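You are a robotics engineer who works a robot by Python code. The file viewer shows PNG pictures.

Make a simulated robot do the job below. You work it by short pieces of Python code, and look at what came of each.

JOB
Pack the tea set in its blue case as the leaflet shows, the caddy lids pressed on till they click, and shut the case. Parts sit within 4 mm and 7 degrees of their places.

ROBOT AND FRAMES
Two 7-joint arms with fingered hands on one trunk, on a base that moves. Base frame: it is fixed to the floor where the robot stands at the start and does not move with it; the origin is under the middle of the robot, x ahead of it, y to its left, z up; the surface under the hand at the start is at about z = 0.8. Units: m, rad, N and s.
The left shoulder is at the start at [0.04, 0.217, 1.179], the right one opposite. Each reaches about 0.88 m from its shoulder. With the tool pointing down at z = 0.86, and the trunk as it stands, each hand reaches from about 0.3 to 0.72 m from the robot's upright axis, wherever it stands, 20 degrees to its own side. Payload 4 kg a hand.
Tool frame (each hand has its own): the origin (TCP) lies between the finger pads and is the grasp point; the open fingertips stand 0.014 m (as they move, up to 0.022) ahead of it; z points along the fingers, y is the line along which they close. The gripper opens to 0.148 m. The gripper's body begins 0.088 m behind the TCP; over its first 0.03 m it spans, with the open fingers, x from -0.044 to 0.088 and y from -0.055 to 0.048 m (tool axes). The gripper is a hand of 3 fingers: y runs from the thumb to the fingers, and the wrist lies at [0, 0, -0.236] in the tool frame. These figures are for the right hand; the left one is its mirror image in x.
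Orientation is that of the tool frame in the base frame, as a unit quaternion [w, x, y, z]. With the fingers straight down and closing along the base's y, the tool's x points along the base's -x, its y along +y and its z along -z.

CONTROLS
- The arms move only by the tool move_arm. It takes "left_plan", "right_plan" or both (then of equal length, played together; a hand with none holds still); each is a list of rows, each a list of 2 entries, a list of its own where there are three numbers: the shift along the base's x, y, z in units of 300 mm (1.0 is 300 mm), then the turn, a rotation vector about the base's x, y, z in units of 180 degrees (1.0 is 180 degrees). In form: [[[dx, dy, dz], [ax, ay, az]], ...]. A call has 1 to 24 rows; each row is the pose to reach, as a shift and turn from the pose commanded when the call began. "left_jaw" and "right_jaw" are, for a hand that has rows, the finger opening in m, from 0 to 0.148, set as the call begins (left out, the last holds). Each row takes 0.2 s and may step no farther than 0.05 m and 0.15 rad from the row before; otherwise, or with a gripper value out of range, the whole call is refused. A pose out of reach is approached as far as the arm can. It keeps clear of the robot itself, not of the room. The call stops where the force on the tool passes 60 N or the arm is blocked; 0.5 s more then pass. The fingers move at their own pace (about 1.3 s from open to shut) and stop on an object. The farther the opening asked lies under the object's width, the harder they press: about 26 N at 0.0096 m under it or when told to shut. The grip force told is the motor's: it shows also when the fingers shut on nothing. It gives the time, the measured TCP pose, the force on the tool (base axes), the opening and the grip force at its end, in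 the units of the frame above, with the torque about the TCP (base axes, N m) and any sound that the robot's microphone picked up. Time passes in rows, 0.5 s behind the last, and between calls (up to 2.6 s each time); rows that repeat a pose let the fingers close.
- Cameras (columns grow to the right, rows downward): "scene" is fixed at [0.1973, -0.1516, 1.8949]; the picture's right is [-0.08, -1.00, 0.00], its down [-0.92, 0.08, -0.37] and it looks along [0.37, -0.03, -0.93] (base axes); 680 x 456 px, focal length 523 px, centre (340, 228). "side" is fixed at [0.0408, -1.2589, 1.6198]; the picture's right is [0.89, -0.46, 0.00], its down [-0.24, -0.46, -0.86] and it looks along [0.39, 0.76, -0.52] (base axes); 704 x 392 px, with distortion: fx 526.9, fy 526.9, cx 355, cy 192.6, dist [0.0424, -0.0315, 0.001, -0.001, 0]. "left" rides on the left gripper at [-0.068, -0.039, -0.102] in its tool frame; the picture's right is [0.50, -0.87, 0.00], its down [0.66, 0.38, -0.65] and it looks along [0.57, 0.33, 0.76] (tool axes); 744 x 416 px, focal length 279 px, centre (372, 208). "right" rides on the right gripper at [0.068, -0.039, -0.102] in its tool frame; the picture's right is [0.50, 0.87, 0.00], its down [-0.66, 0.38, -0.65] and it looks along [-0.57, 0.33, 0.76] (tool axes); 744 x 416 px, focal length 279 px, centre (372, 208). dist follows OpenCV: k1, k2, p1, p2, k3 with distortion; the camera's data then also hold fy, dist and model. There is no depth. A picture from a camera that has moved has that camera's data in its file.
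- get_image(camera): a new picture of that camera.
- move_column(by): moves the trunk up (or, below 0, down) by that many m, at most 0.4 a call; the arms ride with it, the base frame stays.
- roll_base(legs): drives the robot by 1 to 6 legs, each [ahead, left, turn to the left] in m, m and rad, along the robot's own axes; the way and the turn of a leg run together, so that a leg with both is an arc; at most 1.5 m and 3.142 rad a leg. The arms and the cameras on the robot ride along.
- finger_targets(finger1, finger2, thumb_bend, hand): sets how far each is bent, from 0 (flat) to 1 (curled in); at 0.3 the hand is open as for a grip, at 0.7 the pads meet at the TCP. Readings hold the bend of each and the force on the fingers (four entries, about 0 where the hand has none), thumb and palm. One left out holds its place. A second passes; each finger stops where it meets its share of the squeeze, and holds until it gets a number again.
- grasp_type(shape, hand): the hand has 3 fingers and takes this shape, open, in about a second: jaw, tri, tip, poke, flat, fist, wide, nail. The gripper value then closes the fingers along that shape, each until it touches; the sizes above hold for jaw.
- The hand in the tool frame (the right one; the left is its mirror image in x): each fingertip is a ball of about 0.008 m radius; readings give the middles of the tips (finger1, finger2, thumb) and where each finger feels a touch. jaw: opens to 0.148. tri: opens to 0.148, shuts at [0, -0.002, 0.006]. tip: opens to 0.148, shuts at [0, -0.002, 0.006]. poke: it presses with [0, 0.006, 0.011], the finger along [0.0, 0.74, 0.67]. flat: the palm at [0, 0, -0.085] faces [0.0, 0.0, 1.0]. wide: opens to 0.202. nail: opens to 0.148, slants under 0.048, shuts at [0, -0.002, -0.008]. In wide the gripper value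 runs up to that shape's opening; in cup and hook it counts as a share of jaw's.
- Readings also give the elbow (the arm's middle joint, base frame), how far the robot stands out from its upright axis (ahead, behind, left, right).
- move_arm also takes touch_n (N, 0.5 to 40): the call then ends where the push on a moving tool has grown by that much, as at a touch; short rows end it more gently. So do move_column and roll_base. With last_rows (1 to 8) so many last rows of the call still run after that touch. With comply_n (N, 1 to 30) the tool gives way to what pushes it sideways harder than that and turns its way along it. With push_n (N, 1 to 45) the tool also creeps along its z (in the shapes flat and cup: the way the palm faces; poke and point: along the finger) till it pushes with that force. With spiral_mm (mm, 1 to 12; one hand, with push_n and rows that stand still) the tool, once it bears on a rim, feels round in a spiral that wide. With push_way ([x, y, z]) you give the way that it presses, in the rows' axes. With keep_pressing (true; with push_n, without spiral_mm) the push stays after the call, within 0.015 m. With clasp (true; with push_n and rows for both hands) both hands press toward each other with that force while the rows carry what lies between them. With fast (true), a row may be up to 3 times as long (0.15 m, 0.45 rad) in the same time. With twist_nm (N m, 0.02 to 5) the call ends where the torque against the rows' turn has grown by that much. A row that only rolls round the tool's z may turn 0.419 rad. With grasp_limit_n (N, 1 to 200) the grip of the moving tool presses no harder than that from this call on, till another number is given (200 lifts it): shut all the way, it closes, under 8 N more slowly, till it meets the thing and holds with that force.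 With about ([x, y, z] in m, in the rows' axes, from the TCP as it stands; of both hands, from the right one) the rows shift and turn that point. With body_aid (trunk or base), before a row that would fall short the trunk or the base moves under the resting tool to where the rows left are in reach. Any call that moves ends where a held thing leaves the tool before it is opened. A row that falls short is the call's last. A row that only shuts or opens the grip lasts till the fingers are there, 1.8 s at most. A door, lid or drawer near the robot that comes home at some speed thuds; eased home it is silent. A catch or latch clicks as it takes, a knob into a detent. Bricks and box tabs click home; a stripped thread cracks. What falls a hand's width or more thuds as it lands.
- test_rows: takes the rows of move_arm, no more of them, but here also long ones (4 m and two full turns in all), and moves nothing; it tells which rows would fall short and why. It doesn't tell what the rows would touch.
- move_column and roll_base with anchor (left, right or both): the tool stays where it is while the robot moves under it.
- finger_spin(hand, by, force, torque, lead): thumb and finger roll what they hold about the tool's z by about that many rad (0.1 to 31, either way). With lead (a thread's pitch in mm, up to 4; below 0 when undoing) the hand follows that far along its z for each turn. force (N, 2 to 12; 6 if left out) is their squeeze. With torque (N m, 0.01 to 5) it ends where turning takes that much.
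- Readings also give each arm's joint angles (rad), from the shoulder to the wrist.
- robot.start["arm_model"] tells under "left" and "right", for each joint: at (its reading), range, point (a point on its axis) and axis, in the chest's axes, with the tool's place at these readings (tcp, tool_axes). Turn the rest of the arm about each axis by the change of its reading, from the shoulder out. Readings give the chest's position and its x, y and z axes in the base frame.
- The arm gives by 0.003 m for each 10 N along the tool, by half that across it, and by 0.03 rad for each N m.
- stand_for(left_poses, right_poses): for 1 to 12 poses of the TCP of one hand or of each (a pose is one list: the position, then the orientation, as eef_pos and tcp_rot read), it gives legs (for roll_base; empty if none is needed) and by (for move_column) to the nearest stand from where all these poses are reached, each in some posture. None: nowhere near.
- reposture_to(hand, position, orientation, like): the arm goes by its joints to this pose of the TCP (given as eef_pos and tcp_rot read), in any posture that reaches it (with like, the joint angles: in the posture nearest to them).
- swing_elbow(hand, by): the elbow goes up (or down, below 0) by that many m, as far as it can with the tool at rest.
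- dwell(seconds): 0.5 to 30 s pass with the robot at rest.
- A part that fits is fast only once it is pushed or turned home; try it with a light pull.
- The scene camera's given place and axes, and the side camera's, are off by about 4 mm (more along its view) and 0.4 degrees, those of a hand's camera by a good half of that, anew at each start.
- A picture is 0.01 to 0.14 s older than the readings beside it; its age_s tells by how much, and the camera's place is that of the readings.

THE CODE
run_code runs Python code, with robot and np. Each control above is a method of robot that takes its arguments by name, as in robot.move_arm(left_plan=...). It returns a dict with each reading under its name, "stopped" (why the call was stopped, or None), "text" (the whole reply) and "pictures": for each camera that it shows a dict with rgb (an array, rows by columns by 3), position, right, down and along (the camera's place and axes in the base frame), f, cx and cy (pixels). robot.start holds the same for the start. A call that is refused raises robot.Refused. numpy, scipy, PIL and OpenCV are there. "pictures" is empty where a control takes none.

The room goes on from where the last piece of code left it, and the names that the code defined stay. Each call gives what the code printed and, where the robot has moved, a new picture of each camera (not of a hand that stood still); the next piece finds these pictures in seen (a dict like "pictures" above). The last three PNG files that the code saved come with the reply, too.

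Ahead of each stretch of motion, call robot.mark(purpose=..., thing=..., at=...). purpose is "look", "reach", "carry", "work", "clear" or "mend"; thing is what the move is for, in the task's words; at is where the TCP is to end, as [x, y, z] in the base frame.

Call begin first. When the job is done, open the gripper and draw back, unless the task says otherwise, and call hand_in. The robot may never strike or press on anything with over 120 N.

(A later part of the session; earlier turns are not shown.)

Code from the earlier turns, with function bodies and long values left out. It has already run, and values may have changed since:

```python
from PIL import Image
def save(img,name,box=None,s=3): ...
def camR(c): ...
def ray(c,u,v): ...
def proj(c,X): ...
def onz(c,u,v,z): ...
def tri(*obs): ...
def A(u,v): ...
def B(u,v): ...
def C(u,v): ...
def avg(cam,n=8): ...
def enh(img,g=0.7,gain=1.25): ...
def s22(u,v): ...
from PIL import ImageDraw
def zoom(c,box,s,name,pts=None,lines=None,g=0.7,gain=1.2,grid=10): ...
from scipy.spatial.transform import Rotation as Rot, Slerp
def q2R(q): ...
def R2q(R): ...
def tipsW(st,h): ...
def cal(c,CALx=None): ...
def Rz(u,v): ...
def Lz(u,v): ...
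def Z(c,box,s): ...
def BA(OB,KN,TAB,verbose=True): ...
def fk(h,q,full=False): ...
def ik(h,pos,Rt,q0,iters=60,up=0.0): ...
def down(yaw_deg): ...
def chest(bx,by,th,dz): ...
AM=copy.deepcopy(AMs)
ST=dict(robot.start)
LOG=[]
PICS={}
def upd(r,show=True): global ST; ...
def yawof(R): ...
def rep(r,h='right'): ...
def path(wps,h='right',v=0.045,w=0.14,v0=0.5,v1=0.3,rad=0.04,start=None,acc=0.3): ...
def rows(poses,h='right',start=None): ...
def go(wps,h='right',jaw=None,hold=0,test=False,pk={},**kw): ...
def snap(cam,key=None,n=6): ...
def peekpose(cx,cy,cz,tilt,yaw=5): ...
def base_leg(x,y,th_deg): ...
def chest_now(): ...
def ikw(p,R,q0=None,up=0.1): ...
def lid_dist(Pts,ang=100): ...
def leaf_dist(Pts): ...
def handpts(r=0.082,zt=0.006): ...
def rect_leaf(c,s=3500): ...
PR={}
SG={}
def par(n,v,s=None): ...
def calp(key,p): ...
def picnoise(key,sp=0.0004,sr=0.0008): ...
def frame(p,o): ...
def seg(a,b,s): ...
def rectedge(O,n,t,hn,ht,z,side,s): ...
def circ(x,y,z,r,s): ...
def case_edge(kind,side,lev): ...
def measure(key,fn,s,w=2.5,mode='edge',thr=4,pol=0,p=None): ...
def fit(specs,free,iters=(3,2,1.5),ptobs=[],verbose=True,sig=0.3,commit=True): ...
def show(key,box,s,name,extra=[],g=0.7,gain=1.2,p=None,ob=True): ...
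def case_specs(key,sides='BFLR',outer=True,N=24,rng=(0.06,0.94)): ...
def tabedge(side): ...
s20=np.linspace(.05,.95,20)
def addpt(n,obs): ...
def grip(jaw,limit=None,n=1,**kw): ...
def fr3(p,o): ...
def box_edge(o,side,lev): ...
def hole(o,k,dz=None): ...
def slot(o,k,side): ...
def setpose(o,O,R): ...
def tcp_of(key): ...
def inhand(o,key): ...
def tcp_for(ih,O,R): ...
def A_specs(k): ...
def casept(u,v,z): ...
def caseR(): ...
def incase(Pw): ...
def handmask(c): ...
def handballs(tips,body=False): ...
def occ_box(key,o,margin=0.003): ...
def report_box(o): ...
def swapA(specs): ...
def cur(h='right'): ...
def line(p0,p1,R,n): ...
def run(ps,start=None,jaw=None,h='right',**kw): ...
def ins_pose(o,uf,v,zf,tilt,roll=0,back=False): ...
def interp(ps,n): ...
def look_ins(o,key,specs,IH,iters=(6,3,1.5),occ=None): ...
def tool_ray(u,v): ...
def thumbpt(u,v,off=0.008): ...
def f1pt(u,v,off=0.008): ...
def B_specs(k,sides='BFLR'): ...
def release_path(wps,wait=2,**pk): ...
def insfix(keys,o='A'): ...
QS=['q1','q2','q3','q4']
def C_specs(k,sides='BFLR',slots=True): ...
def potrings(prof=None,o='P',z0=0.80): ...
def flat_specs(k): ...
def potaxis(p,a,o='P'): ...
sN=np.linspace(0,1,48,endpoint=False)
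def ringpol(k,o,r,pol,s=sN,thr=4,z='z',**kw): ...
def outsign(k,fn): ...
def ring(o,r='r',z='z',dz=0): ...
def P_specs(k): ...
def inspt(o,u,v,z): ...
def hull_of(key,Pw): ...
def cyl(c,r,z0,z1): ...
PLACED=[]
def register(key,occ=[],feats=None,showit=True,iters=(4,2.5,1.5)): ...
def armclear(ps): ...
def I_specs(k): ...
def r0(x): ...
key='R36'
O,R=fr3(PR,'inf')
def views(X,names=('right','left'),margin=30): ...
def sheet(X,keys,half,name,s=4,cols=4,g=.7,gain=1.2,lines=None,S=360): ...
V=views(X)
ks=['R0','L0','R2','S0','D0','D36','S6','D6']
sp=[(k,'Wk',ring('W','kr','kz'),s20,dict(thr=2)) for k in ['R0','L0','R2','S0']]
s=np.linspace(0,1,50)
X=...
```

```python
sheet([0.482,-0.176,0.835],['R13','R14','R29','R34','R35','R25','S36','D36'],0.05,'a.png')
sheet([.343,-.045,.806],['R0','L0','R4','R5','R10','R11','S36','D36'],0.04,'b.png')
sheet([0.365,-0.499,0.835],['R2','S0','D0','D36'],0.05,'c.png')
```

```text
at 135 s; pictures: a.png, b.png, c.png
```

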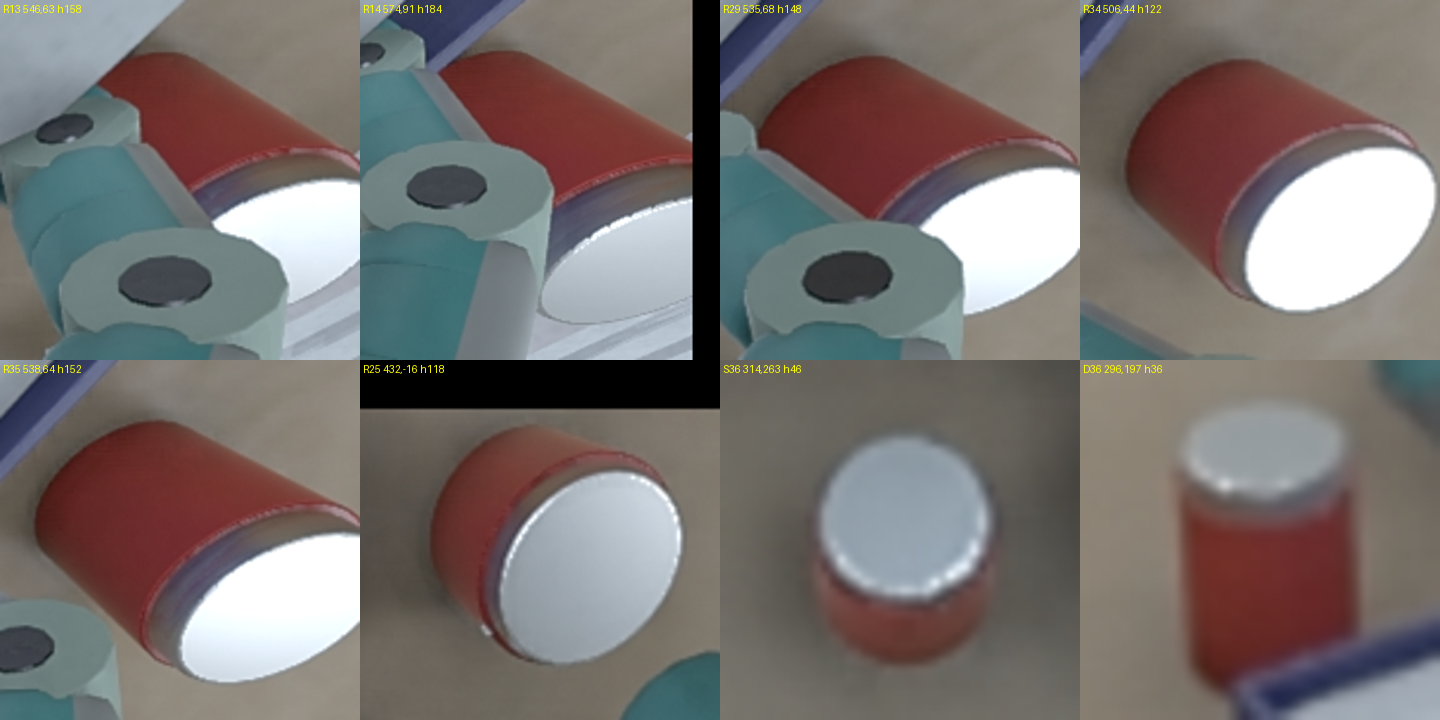

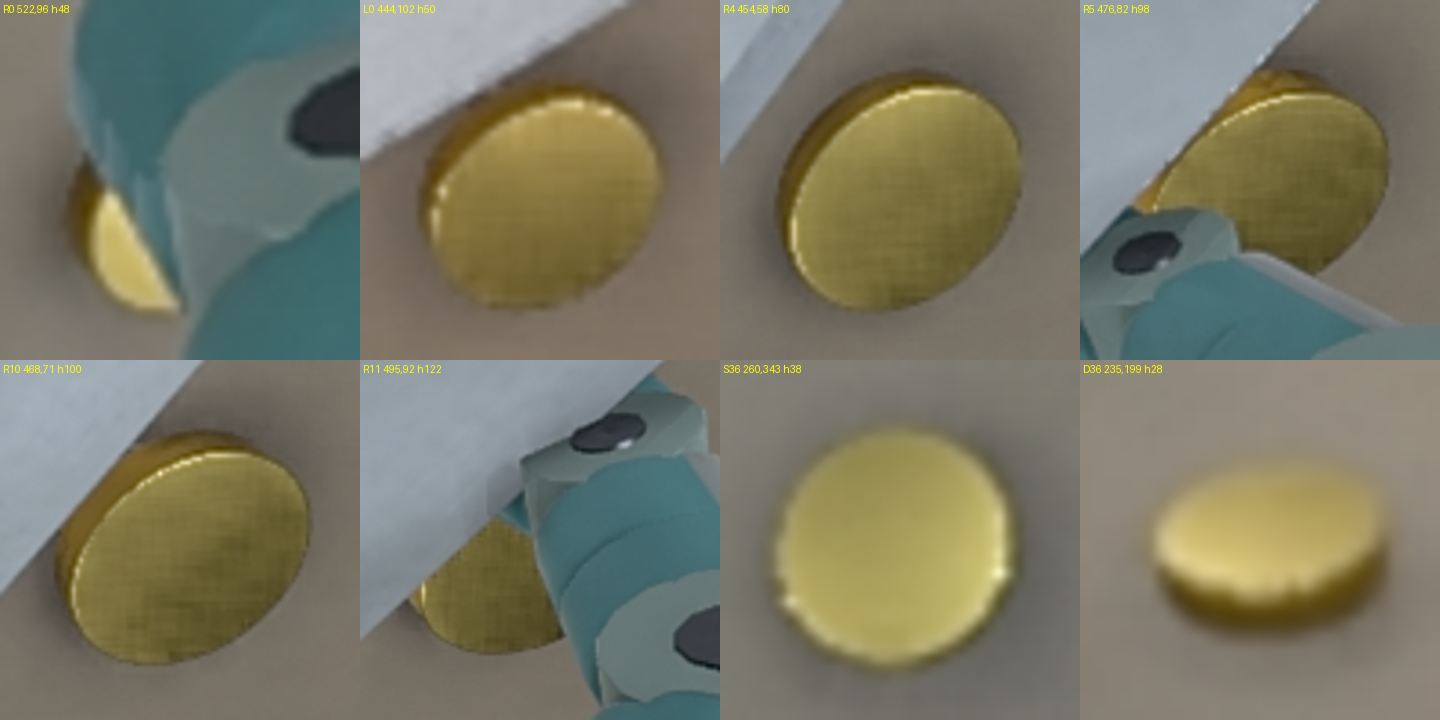

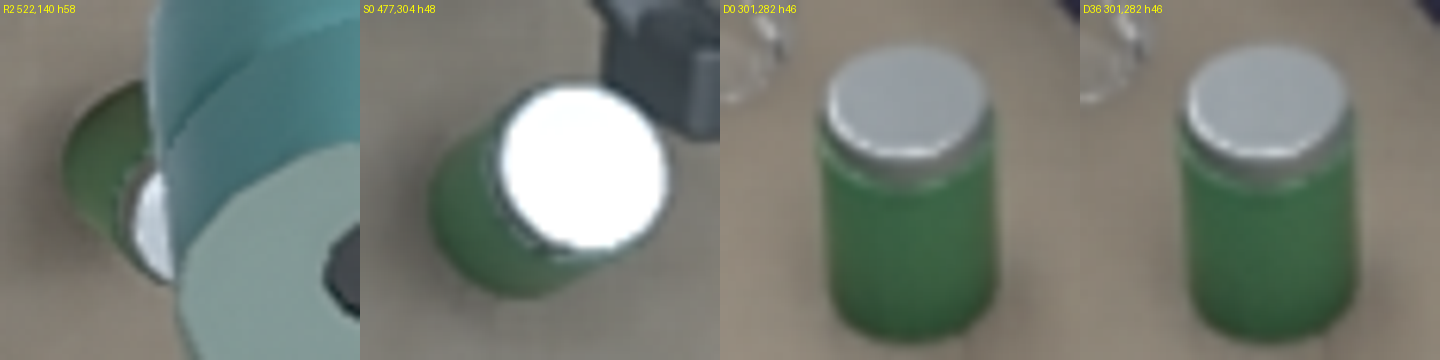

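```python
def oR(p,o): return Rot.from_rotvec([p.get(o+'rx',0),p.get(o+'ry',0),0])
def oO(p,o): return np.array([p[o+'x'],p[o+'y'],p[o+'z']])
def val(p,a): return p[a] if isinstance(a,str) else a
def camang(key,p,o):
    c=calp(key,p); d=oR(p,o).inv().apply(c['position']-oO(p,o)); return np.arctan2(d[1],d[0]),np.hypot(d[0],d[1])
def arcf(key,o,r,dz,part='all',m=0.15):
    a0,D=camang(key,PR,o); r0=val(PR,r); h=np.arccos(min(r0/D,.99))
    lo,hi={'all':(a0,a0+2*np.pi),'near':(a0-h+m,a0+h-m),'far':(a0+h+m,a0+2*np.pi-h-m)}[part]
    def f(p,s):
        a=lo+(hi-lo)*np.asarray(s); rr=val(p,r)
        return oO(p,o)+oR(p,o).apply(np.stack([rr*np.cos(a),rr*np.sin(a),-val(p,dz)*np.ones_like(a)],1))
    return f
def silf(key,o,r,dz0,dz1,sg):
    cp=calp(key,PR)['position']
    def f(p,s):
        d=oR(p,o).inv().apply(cp-oO(p,o)); rr=val(p,r); a=np.arctan2(d[1],d[0])+sg*np.arccos(min(rr/np.hypot(d[0],d[1]),.99)); s=np.asarray(s)
        return oO(p,o)+oR(p,o).apply(np.stack([rr*np.cos(a)+0*s,rr*np.sin(a)+0*s,-(dz0+(dz1-dz0)*s)],1))
    return f
s10=np.linspace(.05,.95,10); s32=np.linspace(0,1,33)[:-1]
for o,(x,y) in dict(rd=(.482,-.176),gn=(.365,-.499)).items():
    for n,v in dict(x=x,y=y,z=.8635,rx=0,ry=0,a=0).items(): par(o+n,v)
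par('cdt',.0215); par('cdb',.0238); par('cdH',.0635); par('cdS',.009); par('cdb2',.023)
def cad_specs(k,o,base=True,sh=False):
    L=[(k,o+'top',arcf(k,o,'cdt',0),s32,dict(thr=6))]+[(k,o+'sil%d'%g,silf(k,o,'cdb',.014,.055,g),s10,dict(thr=4)) for g in(1,-1)]
    if base: L.append((k,o+'base',arcf(k,o,'cdb2','cdH','near'),s20,dict(thr=3,sig=.6)))
    if sh: L.append((k,o+'sh',arcf(k,o,'cdt','cdS','near'),s20,dict(thr=3,sig=.6)))
    return L
ks=['R34','R35','R25','S36','S0','R0','R1']
for k in ks: PICS[k]['mask']=handmask(PICS[k])
sp=sum([cad_specs(k,'rd') for k in ks],[])+cad_specs('D36','rd',False)
fit(sp,['rdx','rdy','rdz','cdt','cdb','cdH'],iters=(4,2.5,1.5),verbose=2)
PR['gnz']=PR['rdz']
sp=sum([cad_specs(k,'gn') for k in ['S0','D0','D36','S6','sc_n']],[])
fit(sp,['gnx','gny'],iters=(2.5,1.5,1),verbose=2)
s=np.linspace(0,1,50)
def cadlines(o): 
    O=oO(PR,o); return [circ(O[0],O[1],O[2],PR['cdt'],s),circ(O[0],O[1],O[2]-PR['cdS'],PR['cdb'],s),circ(O[0],O[1],O[2]-PR['cdH'],PR['cdb'],s)]
sheet([0.482,-0.176,0.835],ks+['D36'],0.05,'a.png',lines=cadlines('rd'))
sheet([0.365,-0.499,0.835],['S0','D0','D36','sc_n'],0.05,'b.png',lines=cadlines('gn'))
for o,(x,y) in dict(g1=(.343,-.045),g2=(.336,-.181)).items():
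    for n,v in dict(x=x,y=y,z=.811,rx=0,ry=0,a=0).items(): par(o+n,v)
par('gr',.0245); par('gH',.011)
def gold_specs(k,o): return [(k,o+'far',arcf(k,o,'gr',0.0005,'far'),s20,dict(thr=4)),(k,o+'near',arcf(k,o,'gr','gH','near'),s20,dict(thr=4))]
sp=sum([gold_specs(k,'g1') for k in ['L0','R4','R5','R10','S36','D36','S0','D0']],[])+sum([gold_specs(k,'g2') for k in ['L0','R0','R2','S36','D36','S0','D0']],[])
fit(sp,['g1x','g1y','g1z','g2x','g2y','g2z','gr','gH'],iters=(3,2,1.2),verbose=2)
O=oO(PR,'g1'); sheet([.343,-.045,.806],['L0','R4','R5','R10','S36','D36'],0.04,'c.png',lines=[circ(O[0],O[1],O[2],PR['gr'],s),circ(O[0],O[1],O[2]-PR['gH'],PR['gr'],s)])
```

```text
rdx=0.4822(0.0), rdy=-0.1749(0.1), rdz=0.8671(0.2), cdt=0.0212(0.1), cdb=0.0236(0.0), cdH=0.0670(0.4)
R34 rdtop n30 0.55/0.36; R34 rdsil1 n10 -0.04/0.07; R34 rdsil-1 n10 -0.50/0.04; R34 rdbase n20 -0.11/0.16; R35 rdtop n5 -0.28/0.70; R35 rdsil1 n10 0.49/0.06; R35 rdsil-1 n10 0.12/0.06; R35 rdbase n10 1.13/0.36; R25 rdtop n31 0.23/0.35; R25 rdsil1 n6 -0.15/0.33; R25 rdsil-1 n6 0.54/0.58; R25 rdbase n19 -0.45/0.20; S36 rdtop n32 -0.12/0.12; S36 rdsil1 n3 -1.15/0.15; S36 rdsil-1 n3 1.25/0.17; S36 rdbase n20 -0.05/0.06; S0 rdtop n32 -0.11/0.12; S0 rdsil1 n2 -1.11/0.07; S0 rdsil-1 n5 1.16/0.35; S0 rdbase n19 -0.10/0.09; R0 rdtop n32 -0.19/0.06; R0 rdsil1 n10 -0.02/0.10; R0 rdsil-1 n9 -0.33/0.06; R0 rdbase n20 0.09/0.05; R1 rdtop n32 -0.05/0.14; R1 rdsil1 n8 -0.55/0.27; R1 rdsil-1 n9 -0.38/0.08; R1 rdbase n20 -0.28/0.08; D36 rdtop n32 0.01/0.13; D36 rdsil1 n10 -0.10/0.05; D36 rdsil-1 n10 0.12/0.04
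gnx=0.3649(0.1), gny=-0.4989(0.1)
S0 gntop n19 0.17/0.05; S0 gnsil1 n5 -0.03/0.09; S0 gnsil-1 n6 0.01/0.07; S0 gnbase n20 -0.16/0.06; D0 gntop n32 -0.03/0.17; D0 gnsil1 n10 -0.14/0.05; D0 gnsil-1 n10 0.08/0.03; D0 gnbase n20 0.16/0.05; D36 gntop n32 -0.05/0.15; D36 gnsil1 n10 -0.13/0.07; D36 gnsil-1 n10 0.10/0.04; D36 gnbase n20 0.16/0.05; S6 gntop n32 0.17/0.06; S6 gnsil1 n6 -0.13/0.13; S6 gnsil-1 n6 0.16/0.11; S6 gnbase n20 -0.17/0.08; sc_n gntop n32 0.12/0.06; sc_n gnsil1 n6 -0.10/0.08; sc_n gnsil-1 n6 0.09/0.09; sc_n gnbase n20 -0.15/0.08
g1x=0.3428(0.1), g1y=-0.0426(0.1), g1z=0.8131(0.2), g2x=0.3365(0.1), g2y=-0.1803(0.2), g2z=0.8130(0.3), gr=0.0239(0.1), gH=0.0137(0.4)
L0 g1far n20 -0.41/0.10; L0 g1near n9 0.05/0.21; R4 g1far n19 -0.62/0.16; R4 g1near n19 -0.16/0.10; R5 g1far n11 0.07/0.17; R5 g1near n7 0.13/1.06; R10 g1far n18 -0.28/0.20; R10 g1near n16 -0.64/0.34; S36 g1far n20 0.06/0.10; S36 g1near n20 0.68/0.27; D36 g1far n20 0.25/0.07; D36 g1near n20 -0.01/0.09; S0 g1far n20 -0.08/0.14; S0 g1near n20 0.66/0.30; D0 g1far n20 0.13/0.09; D0 g1near n20 -0.02/0.09; R0 g2far n20 -0.23/0.11; R0 g2near n17 0.09/0.06; R2 g2far n20 -0.02/0.10; R2 g2near n12 0.04/0.05; S36 g2far n20 0.10/0.18; S36 g2near n20 0.44/0.18; D36 g2far n20 0.19/0.11; D36 g2near n20 0.01/0.04; S0 g2far n20 0.11/0.15; S0 g2near n20 0.48/0.24; D0 g2far n20 0.12/0.04; D0 g2near n20 0.02/0.03
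at 135 s; pictures: a.png, b.png, c.png
```

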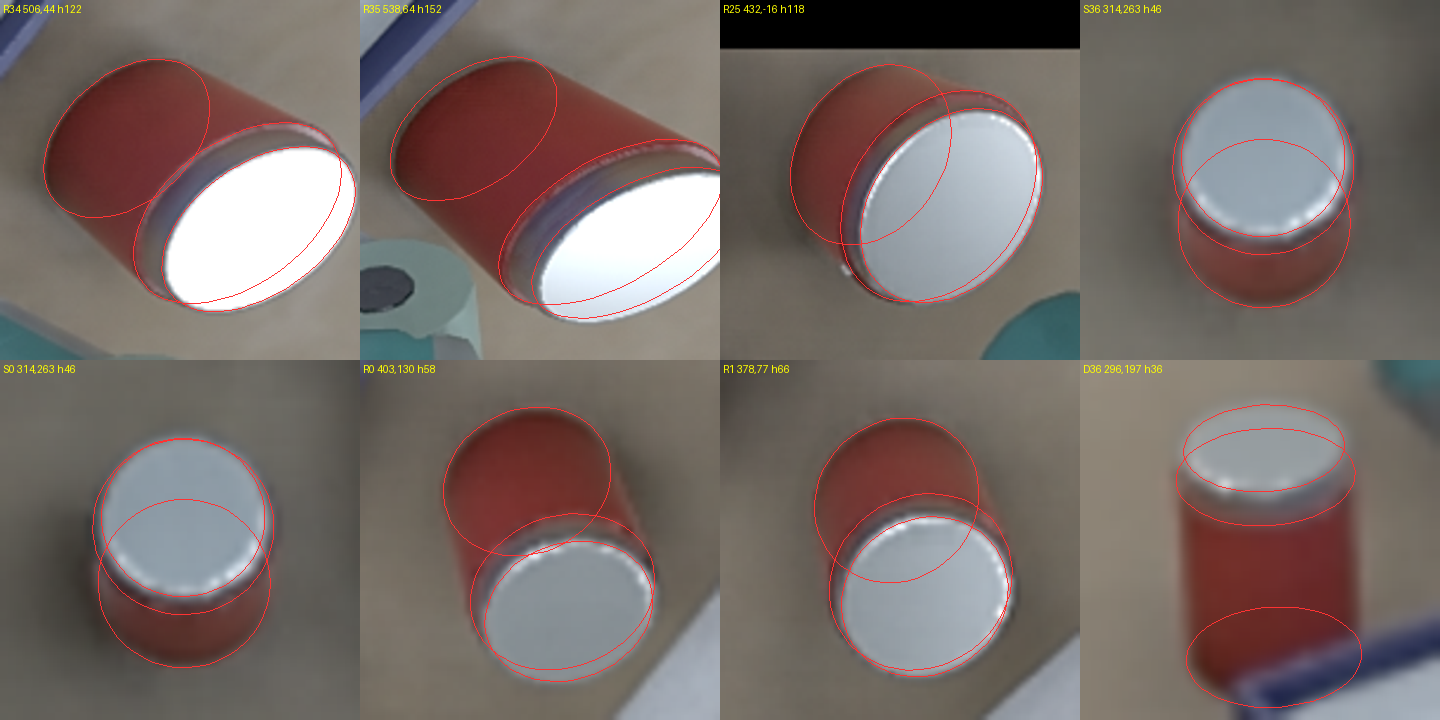

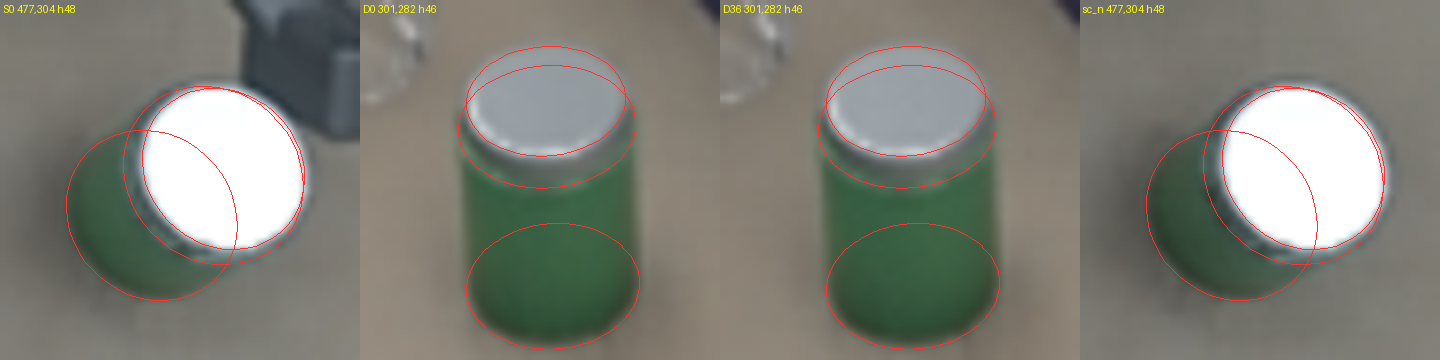

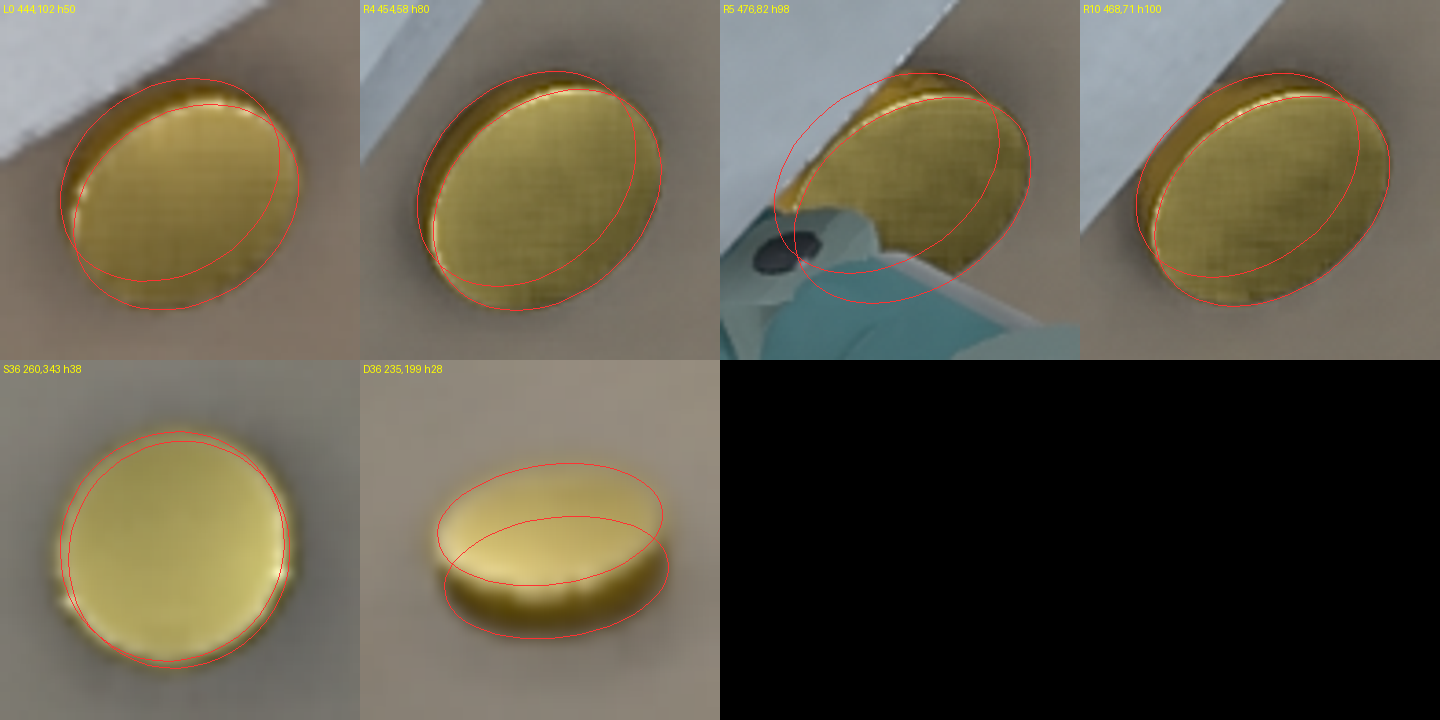

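```python
def pose(p,R): q=R.as_quat(); return [float(x) for x in p]+[float(q[3]),float(q[0]),float(q[1]),float(q[2])]
H={k:inspt('A',PR[k+'u'],PR[k+'v'],0.845) for k in('h1','h2')}; H.update({k:inspt('C',PR[k+'u'],PR[k+'v'],0.845) for k in QS}); print(H)
PS=[([.340,-.279,.827],10),([.365,-.499,.86],0),([.343,-.043,.814],10),([.3226,.0846,.85],20),([.5763,.1615,.85],20),([.6095,.029,.85],20),([.68,-.09,.86],10),(list(H['q1'][:2])+[.87],0),(list(H['q1'][:2])+[.96],0),([.5763,.1615,.95],20),([.3365,-.18,.814],10),([.68,-.09,.96],10)]
r=robot.stand_for(right_poses=[pose(p,down(y)) for p,y in PS]); print(r['text'] if isinstance(r,dict) else r)
print(ST['robot x, y, heading'],{k:v for k,v in ST.items() if 'chest' in k or 'column' in k or 'trunk' in k})
print([ (l.get('time'),l.get('robot x, y, heading')) for l in LOG][::6])
```

```text
{'h1': array([ 0.6528, -0.4006,  0.845 ]), 'h2': array([ 0.5831, -0.4062,  0.845 ]), 'q1': array([ 0.6677, -0.5442,  0.845 ]), 'q2': array([ 0.6622, -0.4765,  0.845 ]), 'q3': array([ 0.5998, -0.5497,  0.845 ]), 'q4': array([ 0.5942, -0.4819,  0.845 ])}
legs: [[-0.15, -0.075, 0.0], [0.0, 0.0, 0.262]]
by: 0.1
[-0.0084, -0.0208, 0.957] {'trunk travel left (down, up)': [-0.358, 0.147], 'chest position': [-0.0042, -0.0202, 1.1857], 'chest axes': [[0.5765, 0.8171, -0.0016], [-0.8171, 0.5765, 0.0005], [0.0013, 0.001, 1.0]]}
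[(None, [-0.004, -0.0002, 0.0]), (None, [-0.0022, -0.0566, 0.291]), (None, [-0.0022, -0.0566, 0.291]), (None, [-0.0022, -0.0566, 0.291]), (None, [-0.0022, -0.0566, 0.291]), (None, [-0.0022, -0.0566, 0.291]), (None, [-0.0022, -0.0566, 0.291]), (None, [-0.0084, -0.0208, 0.957]), (None, [-0.0084, -0.0208, 0.957]), (None, [-0.0084, -0.0208, 0.957])]
at 135 s; pictures: scene, side
```

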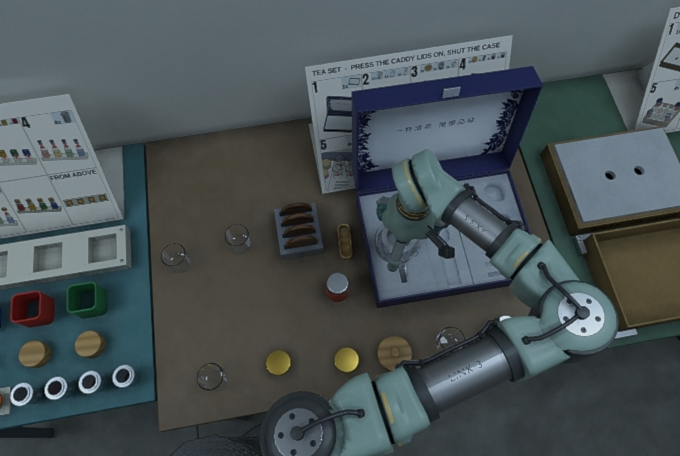

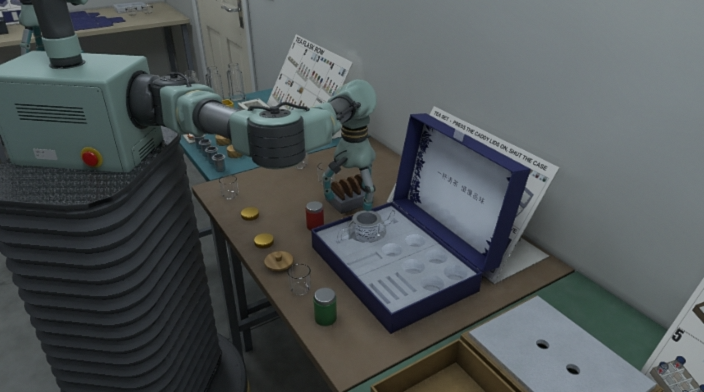

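```python
import time
lo,hi=np.array(AM['right']['range']).T
POS={'W':([.340,-.279,.827],10),'Wup':([.38,-.285,.92],10),'g2':([.3365,-.18,.814],10),'g2up':([.37,-.21,.92],10),'g1':([.343,-.043,.814],10),'k4':([.35,-.39,.85],5),'k4up':([.36,-.395,.94],5),'gn':([.365,-.499,.96],0),'k1':([.3226,.0846,.85],20),'k2':([.5763,.1615,.85],20),'co':([.68,-.09,.86],10),'q1':([.6677,-.5442,.865],0),'q1up':([.6677,-.5442,.94],0),'h1':([.653,-.40,.88],0)}
def evalstand(x,y,th,dz,names=POS):
    Rc=Rot.from_euler('z',th,degrees=True); c=np.array([x,y,1.186+dz])+Rc.apply([0.004,0,0]); out={}
    for n in names:
        p,yw=POS[n]; q,e,er,el=ik('right',Rc.inv().apply(np.array(p)-c),(Rc.inv()*down(yw)).as_matrix(),[0.8,2.0,-1.0,1.8,-2.0,1.7,1.6],iters=40,up=0.05)
        out[n]=(round(min((q-lo)[[0,1,2,4,5]].min(),(hi-q)[:6].min(),q[3]-0.35),2) if e<1e-3 and er<0.01 else -round(e*100,2)-1)
    return out
t0=time.time()
for th,y in ((17,-0.06),(25,-0.06),(30,-0.07),(35,-0.08),(40,-0.10)):
    for dz in (0,0.06,0.11):
        o=evalstand(-0.005,y,th,dz); print(th,y,dz,{k:float(v) for k,v in o.items() if v<0.25})
print(time.time()-t0)
```

```text
17 -0.06 0 {'W': 0.02, 'Wup': 0.07, 'g2': 0.07, 'g2up': 0.04, 'g1': 0.23, 'k4': 0.13, 'k4up': 0.11, 'k2': -0.0, 'q1': -1.11, 'q1up': 0.06}
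17 -0.06 0.06 {'W': 0.14, 'Wup': 0.12, 'g2': 0.12, 'g2up': 0.09, 'g1': 0.17, 'k4': 0.23, 'k4up': 0.14, 'k2': -1.6400000000000001, 'q1': -1.8, 'q1up': -0.12}
17 -0.06 0.11 {'W': 0.15, 'Wup': 0.18, 'g2': 0.08, 'g2up': 0.16, 'g1': 0.14, 'k4up': 0.2, 'k2': -2.6399999999999997, 'co': 0.11, 'q1': -2.71, 'q1up': -1.46}
25 -0.06 0 {'W': -2.08, 'Wup': -1.29, 'g2': -1.52, 'g2up': -2.09, 'g1': 0.16, 'k4': 0.09, 'k4up': 0.06}
25 -0.06 0.06 {'W': 0.07, 'Wup': 0.03, 'g2': 0.04, 'g2up': -1.17, 'g1': 0.1, 'k4': 0.18, 'k4up': 0.09, 'q1': 0.02}
25 -0.06 0.11 {'W': 0.09, 'Wup': 0.11, 'g2': 0.0, 'g2up': 0.07, 'g1': 0.06, 'k4up': 0.15, 'k1': 0.22, 'k2': 0.07, 'q1': -1.69, 'q1up': 0.16}
30 -0.07 0 {'W': -3.1, 'Wup': -2.3, 'g2': -2.49, 'g2up': -3.12, 'g1': 0.12, 'k4': 0.05, 'k4up': 0.02}
30 -0.07 0.06 {'W': 0.03, 'Wup': -1.31, 'g2': 0.0, 'g2up': -2.19, 'g1': 0.06, 'k4': 0.14, 'k4up': 0.05, 'k1': 0.22}
30 -0.07 0.11 {'W': 0.04, 'Wup': 0.06, 'g2': 0.0, 'g2up': 0.02, 'g1': 0.02, 'k4up': 0.11, 'k1': 0.19, 'q1': -0.04}
35 -0.08 0 {'W': -4.02, 'Wup': -3.23, 'g2': -3.41, 'g2up': -4.13, 'g1': 0.08, 'k4': 0.02, 'k4up': -1.3, 'gn': 0.16, 'k1': 0.23}
35 -0.08 0.06 {'W': 0.0, 'Wup': -2.24, 'g2': 0.0, 'g2up': -3.18, 'g1': 0.02, 'k4': 0.12, 'k4up': 0.02, 'k1': 0.18}
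35 -0.08 0.11 {'W': 0.0, 'Wup': 0.02, 'g2': -1.25, 'g2up': -1.51, 'g1': 0.0, 'k4': 0.21, 'k4up': 0.08, 'k1': 0.16, 'q1': 0.22}
40 -0.1 0 {'W': -4.98, 'Wup': -4.2, 'g2': -4.08, 'g2up': -4.98, 'g1': 0.05, 'k4': -1.67, 'k4up': -2.3, 'gn': 0.05, 'k1': 0.21}
40 -0.1 0.06 {'W': -1.92, 'Wup': -3.22, 'g2': -1.25, 'g2up': -4.01, 'g1': 0.0, 'k4': 0.07, 'k4up': -1.62, 'gn': 0.16, 'k1': 0.16}
40 -0.1 0.11 {'W': -1.35, 'Wup': -1.49, 'g2': -1.49, 'g2up': -2.31, 'g1': 0.0, 'k4': 0.12, 'k4up': 0.04, 'k1': 0.14}
8.43586540222168
at 135 s; pictures: none, as the robot has not moved
```

```python
POS.update(q3=([.5998,-.5497,.865],0),sc=([.6,-.19,.82],0),h1up=([.653,-.40,.95],0))
for th,y in ((8,-0.06),(12,-0.06),(12,-0.04),(12,-0.08)):
    o=evalstand(-0.006,y,th,0); print(th,y,{k:float(v) for k,v in o.items() if v<0.3})
print({k:v for k,v in ST.items() if k.startswith('left') and ('pos' in k or 'elbow' in k)},[ (k,v) for k,v in ST.items() if 'stands' in k])
print(base_leg(-0.006,-0.06,12))
print([ (l.get('robot x, y, heading'),l.get('left_eef_pos')) for l in LOG][4:10])
```

```text
8 -0.06 {'W': 0.13, 'Wup': 0.18, 'g2': 0.18, 'g2up': 0.17, 'k4': 0.22, 'k4up': 0.2, 'k2': -3.09, 'co': -1.19, 'q1': -2.67, 'q1up': -3.57}
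12 -0.06 {'W': 0.08, 'Wup': 0.13, 'g2': 0.13, 'g2up': 0.11, 'g1': 0.27, 'k4': 0.18, 'k4up': 0.16, 'k2': -2.06, 'co': 0.23, 'q1': -1.96, 'q1up': -1.55}
12 -0.04 {'W': 0.09, 'Wup': 0.14, 'g2': 0.11, 'g2up': 0.1, 'g1': 0.27, 'k4': 0.21, 'k4up': 0.19, 'k2': -1.27, 'q1': -2.5300000000000002, 'q1up': -2.21}
12 -0.08 {'W': 0.08, 'Wup': 0.13, 'g2': 0.15, 'g2up': 0.13, 'g1': 0.27, 'k4': 0.15, 'k4up': 0.13, 'k2': -2.9, 'co': 0.12, 'q1': -1.3900000000000001, 'q1up': -0.16}
{'left_eef_pos': [-0.0455, 0.4952, 1.1542], 'left_elbow': [-0.3089, 0.4457, 1.3143]} [('stands out', [0.507, 0.276, 0.59, 0.665])]
[-0.02004831562153272, -0.03484749596706829, -0.7475604897606805]
[([-0.0022, -0.0566, 0.291], [0.2847, 0.3729, 1.1531]), ([-0.0022, -0.0566, 0.291], [0.2833, 0.3748, 1.1524]), ([-0.0022, -0.0566, 0.291], [0.2833, 0.3748, 1.1524]), ([-0.0022, -0.0566, 0.291], [0.2833, 0.3748, 1.1523]), ([-0.0022, -0.0566, 0.291], [0.2833, 0.3748, 1.1523]), ([-0.0022, -0.0566, 0.291], [0.2834, 0.3734, 1.1528])]
at 135 s; pictures: none, as the robot has not moved
```

```python
robot.mark(purpose='reach',thing='wooden teapot lid',at=[float(PR['Wx']),float(PR['Wy']),0.827])
r=upd(robot.roll_base(legs=[base_leg(-0.006,-0.06,12)],anchor='right'))
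print(ST['robot x, y, heading'],ST['chest position'],ST['right_elbow'])
p0,R0=cur(); Rw=down(10)
wps=[([0.40,-0.285,0.935],Rw,0.06),([PR['Wx'],PR['Wy'],0.875],Rw,0.02),([PR['Wx'],PR['Wy'],0.855],Rw)]
r=go(wps,test=True)
```

```text
t 141.9 stopped: None | pos [ 0.5324 -0.3099  0.96  ] yaw 3.7 z [ 0.002 -0.004 -1.   ] F [0.4, -0.7, 0.6] M [-0.01, 0.01, 0.0] gap 0.0967 grip 0.0 ff [0.1, 0.1, 0.1, 0.0, 0.1, 0.0]
   q [ 1.45  1.04 -1.36  1.8  -2.32  2.08  1.75] tips [[0.0486, 0.0278, 0.0063], [-0.0491, 0.0279, 0.0062], [0.0, -0.0565, 0.006]]
[-0.0028, -0.0586, 0.207] [0.0015, -0.0596, 1.1857] [0.3462, -0.5163, 1.1671]
8 rows; every row is in reach
right fingertips at the last pose, as now bent (base frame): [[0.289, -0.259, 0.849], [0.384, -0.242, 0.849], [0.35, -0.333, 0.849]]
at 142 s; pictures: scene, right, left, side
```

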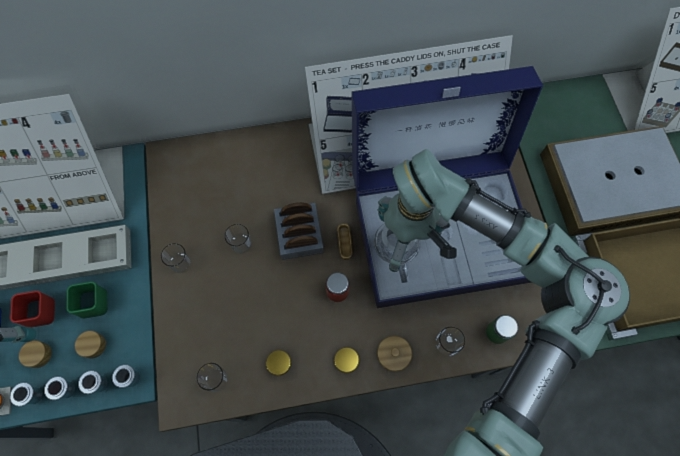

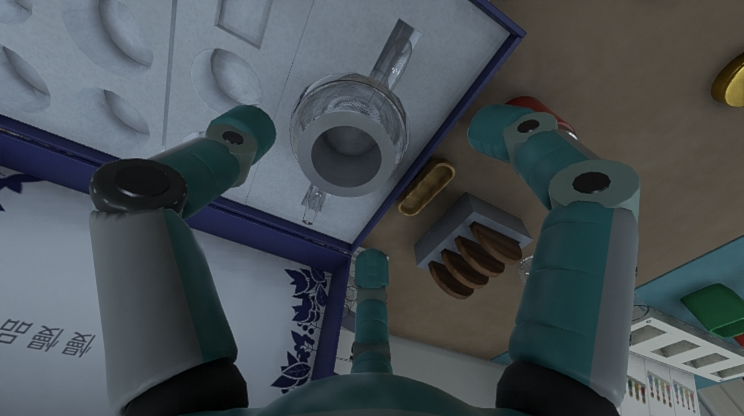

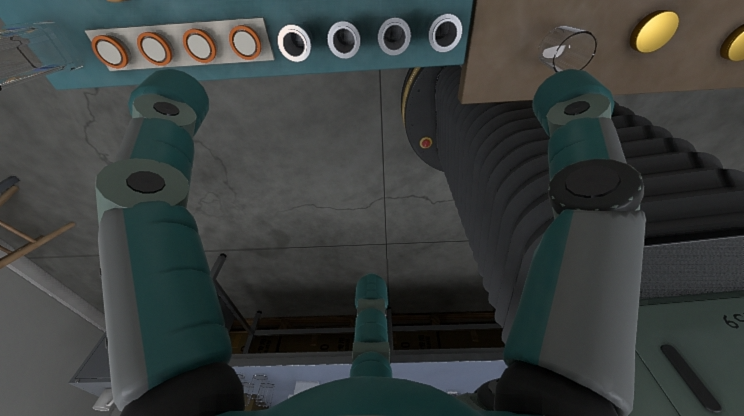

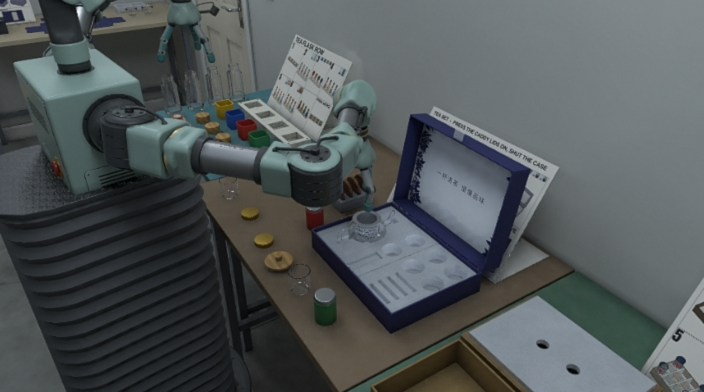

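```python
wps=[([0.40,-0.285,0.935],Rw,0.06),([PR['Wx'],PR['Wy'],0.875],Rw,0.02),([PR['Wx'],PR['Wy'],0.850],Rw)]
r=go(wps,jaw=0.034)
key='R37'; c=snap('right',key,6); picnoise(key); PICS[key]['mask']=handmask(c)
W0={k:PR[k] for k in('Wx','Wy','Wz')}
sp=[(key,'W',ring('W'),sN,dict(thr=4)),(key,'Wk',ring('W','kr','kz'),s20,dict(thr=2))]
fit(sp,['Wx','Wy'],iters=(5,3,2),verbose=2,commit=False); show(key,(250,40,500,260),4,'a.png'); print(tcp_of(key)[0])
zoom(c,(0,0,744,416),2,'b.png',grid=20)
```

```text
t 144.0 stopped: None | pos [ 0.3401 -0.2789  0.8513] yaw 9.9 z [-0.006 -0.001 -1.   ] F [0.0, -0.1, 0.1] M [0.01, -0.02, -0.01] gap 0.0329 grip 0.0 ff [0.0, 0.0, 0.0, 0.0, 0.0, 0.0]
   q [ 1.03  1.18 -1.37  2.48 -2.53  1.88  2.29] tips [[0.0209, 0.0129, 0.0065], [-0.0214, 0.0114, 0.0057], [0.0, -0.0238, 0.0057]]
   >> right joints allow a turn about the tool's z of: [1.047, -5.76]
Wx=0.3402(0.1), Wy=-0.2795(0.1)
R37 W n23 0.07/0.92; R37 Wk n13 -0.21/0.28
[ 0.341  -0.2778  0.8503]
at 144 s; pictures: scene, right, side, a.png, b.png
```

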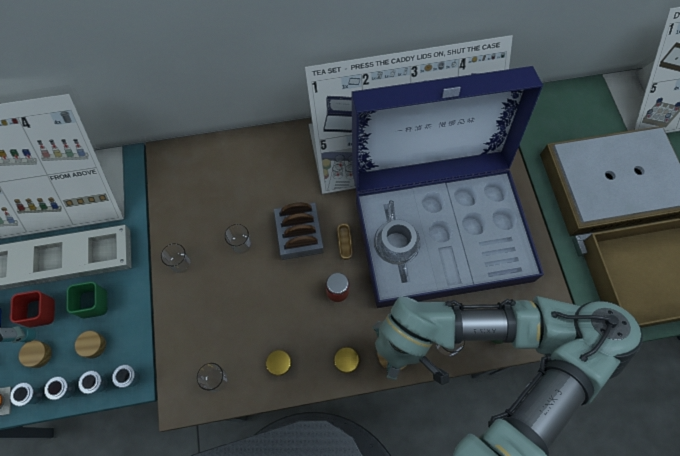

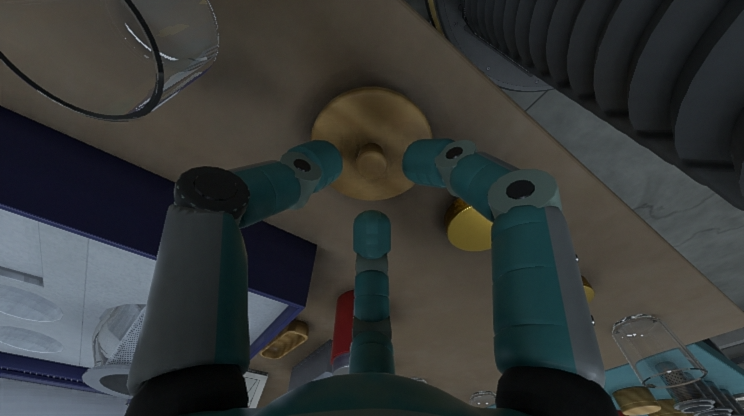

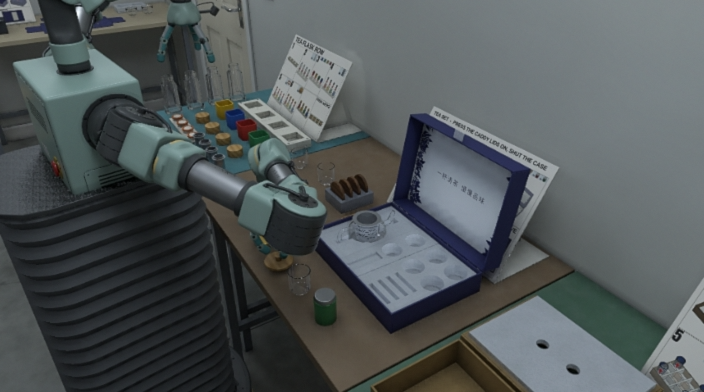

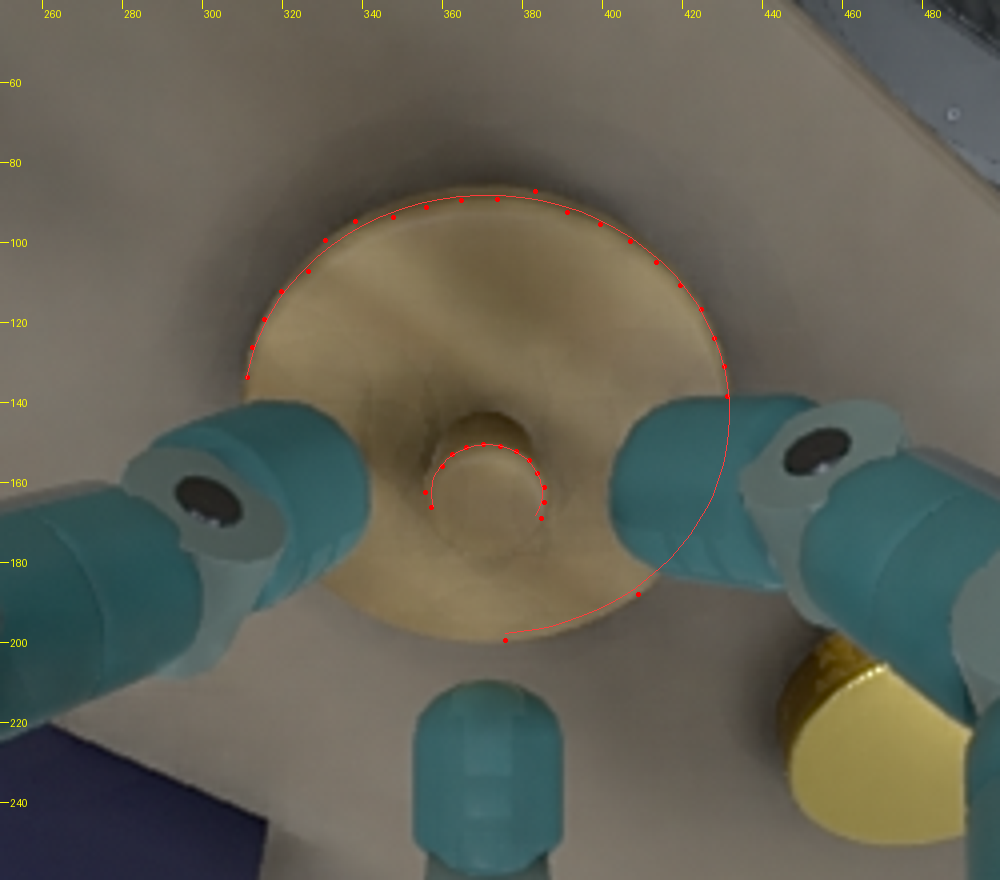

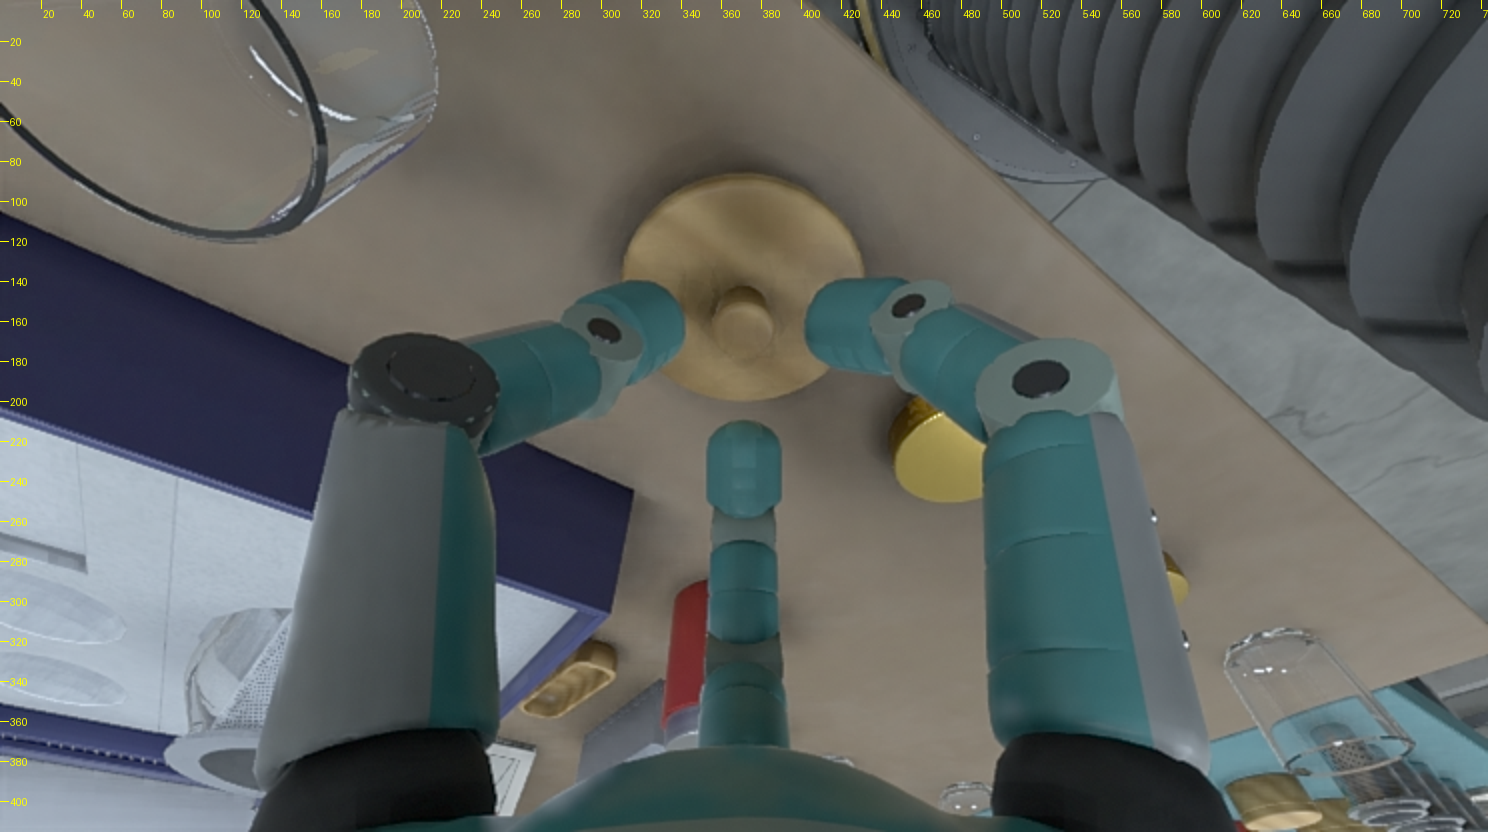

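```python
p0,R0=cur()
r=run(line(p0,p0+[-0.0002,-0.0010,-0.0238],R0,4),touch_n=2)
r=grip(0.0,limit=9,n=3)
key='R38'; c=snap('right',key,6); picnoise(key); zoom(c,(250,60,500,280),4,'a.png',grid=20)
```

```text
t 145.9 stopped: stopped in row 4 (right hand): the force on the tool changed by as much as was asked; the commanded pose now lies on the row's line, as far along as the tool got | pos [ 0.3403 -0.2795  0.8278] yaw 9.9 z [-0.006 -0.001 -1.   ] F [-0.1, 0.3, 0.7] M [-0.01, 0.02, -0.03] gap 0.0343 grip 0.0 ff [0.6, 0.1, 0.0, 0.0, 0.1, 0.0]
   q [ 0.97  1.17 -1.39  2.45 -2.58  1.83  2.3 ] tips [[0.0226, 0.0119, 0.0069], [-0.0214, 0.0114, 0.0057], [0.0001, -0.0247, 0.006]]
   >> right_touch: [[0.0185, 0.0143, 0.0148], -, -] | right joints allow a turn about the tool's z of: [1.047, -5.76] | stopped in row 4 (right hand): the force on the tool changed by as much as was asked; the commanded pose now lies on the row's line, as far along as the tool got
t 147.3 stopped: None | pos [ 0.3408 -0.2797  0.8282] yaw 9.9 z [-0.004 -0.    -1.   ] F [-0.3, 0.5, 0.8] M [-0.01, 0.01, 0.02] gap 0.0115 grip 6.2 ff [4.9, 5.8, 0.0, 0.0, 7.0, 0.0]
   q [ 0.97  1.17 -1.39  2.45 -2.58  1.83  2.3 ] tips [[0.0107, 0.0062, 0.0059], [-0.0128, 0.0081, 0.0064], [0.0006, -0.0139, 0.0056]]
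   >> left_mean force: [-0.04, 0.0, 0.01] | right_mean force: [-0.07, -0.12, 1.07] | right_touch: [[0.0073, 0.0051, 0.0053], [-0.0089, 0.0046, 0.0053], [0.0, -0.0092, 0.0078]] | right joints allow a turn about the tool's z of: [1.047, -5.76]
at 147 s; pictures: scene, right, side, a.png
```

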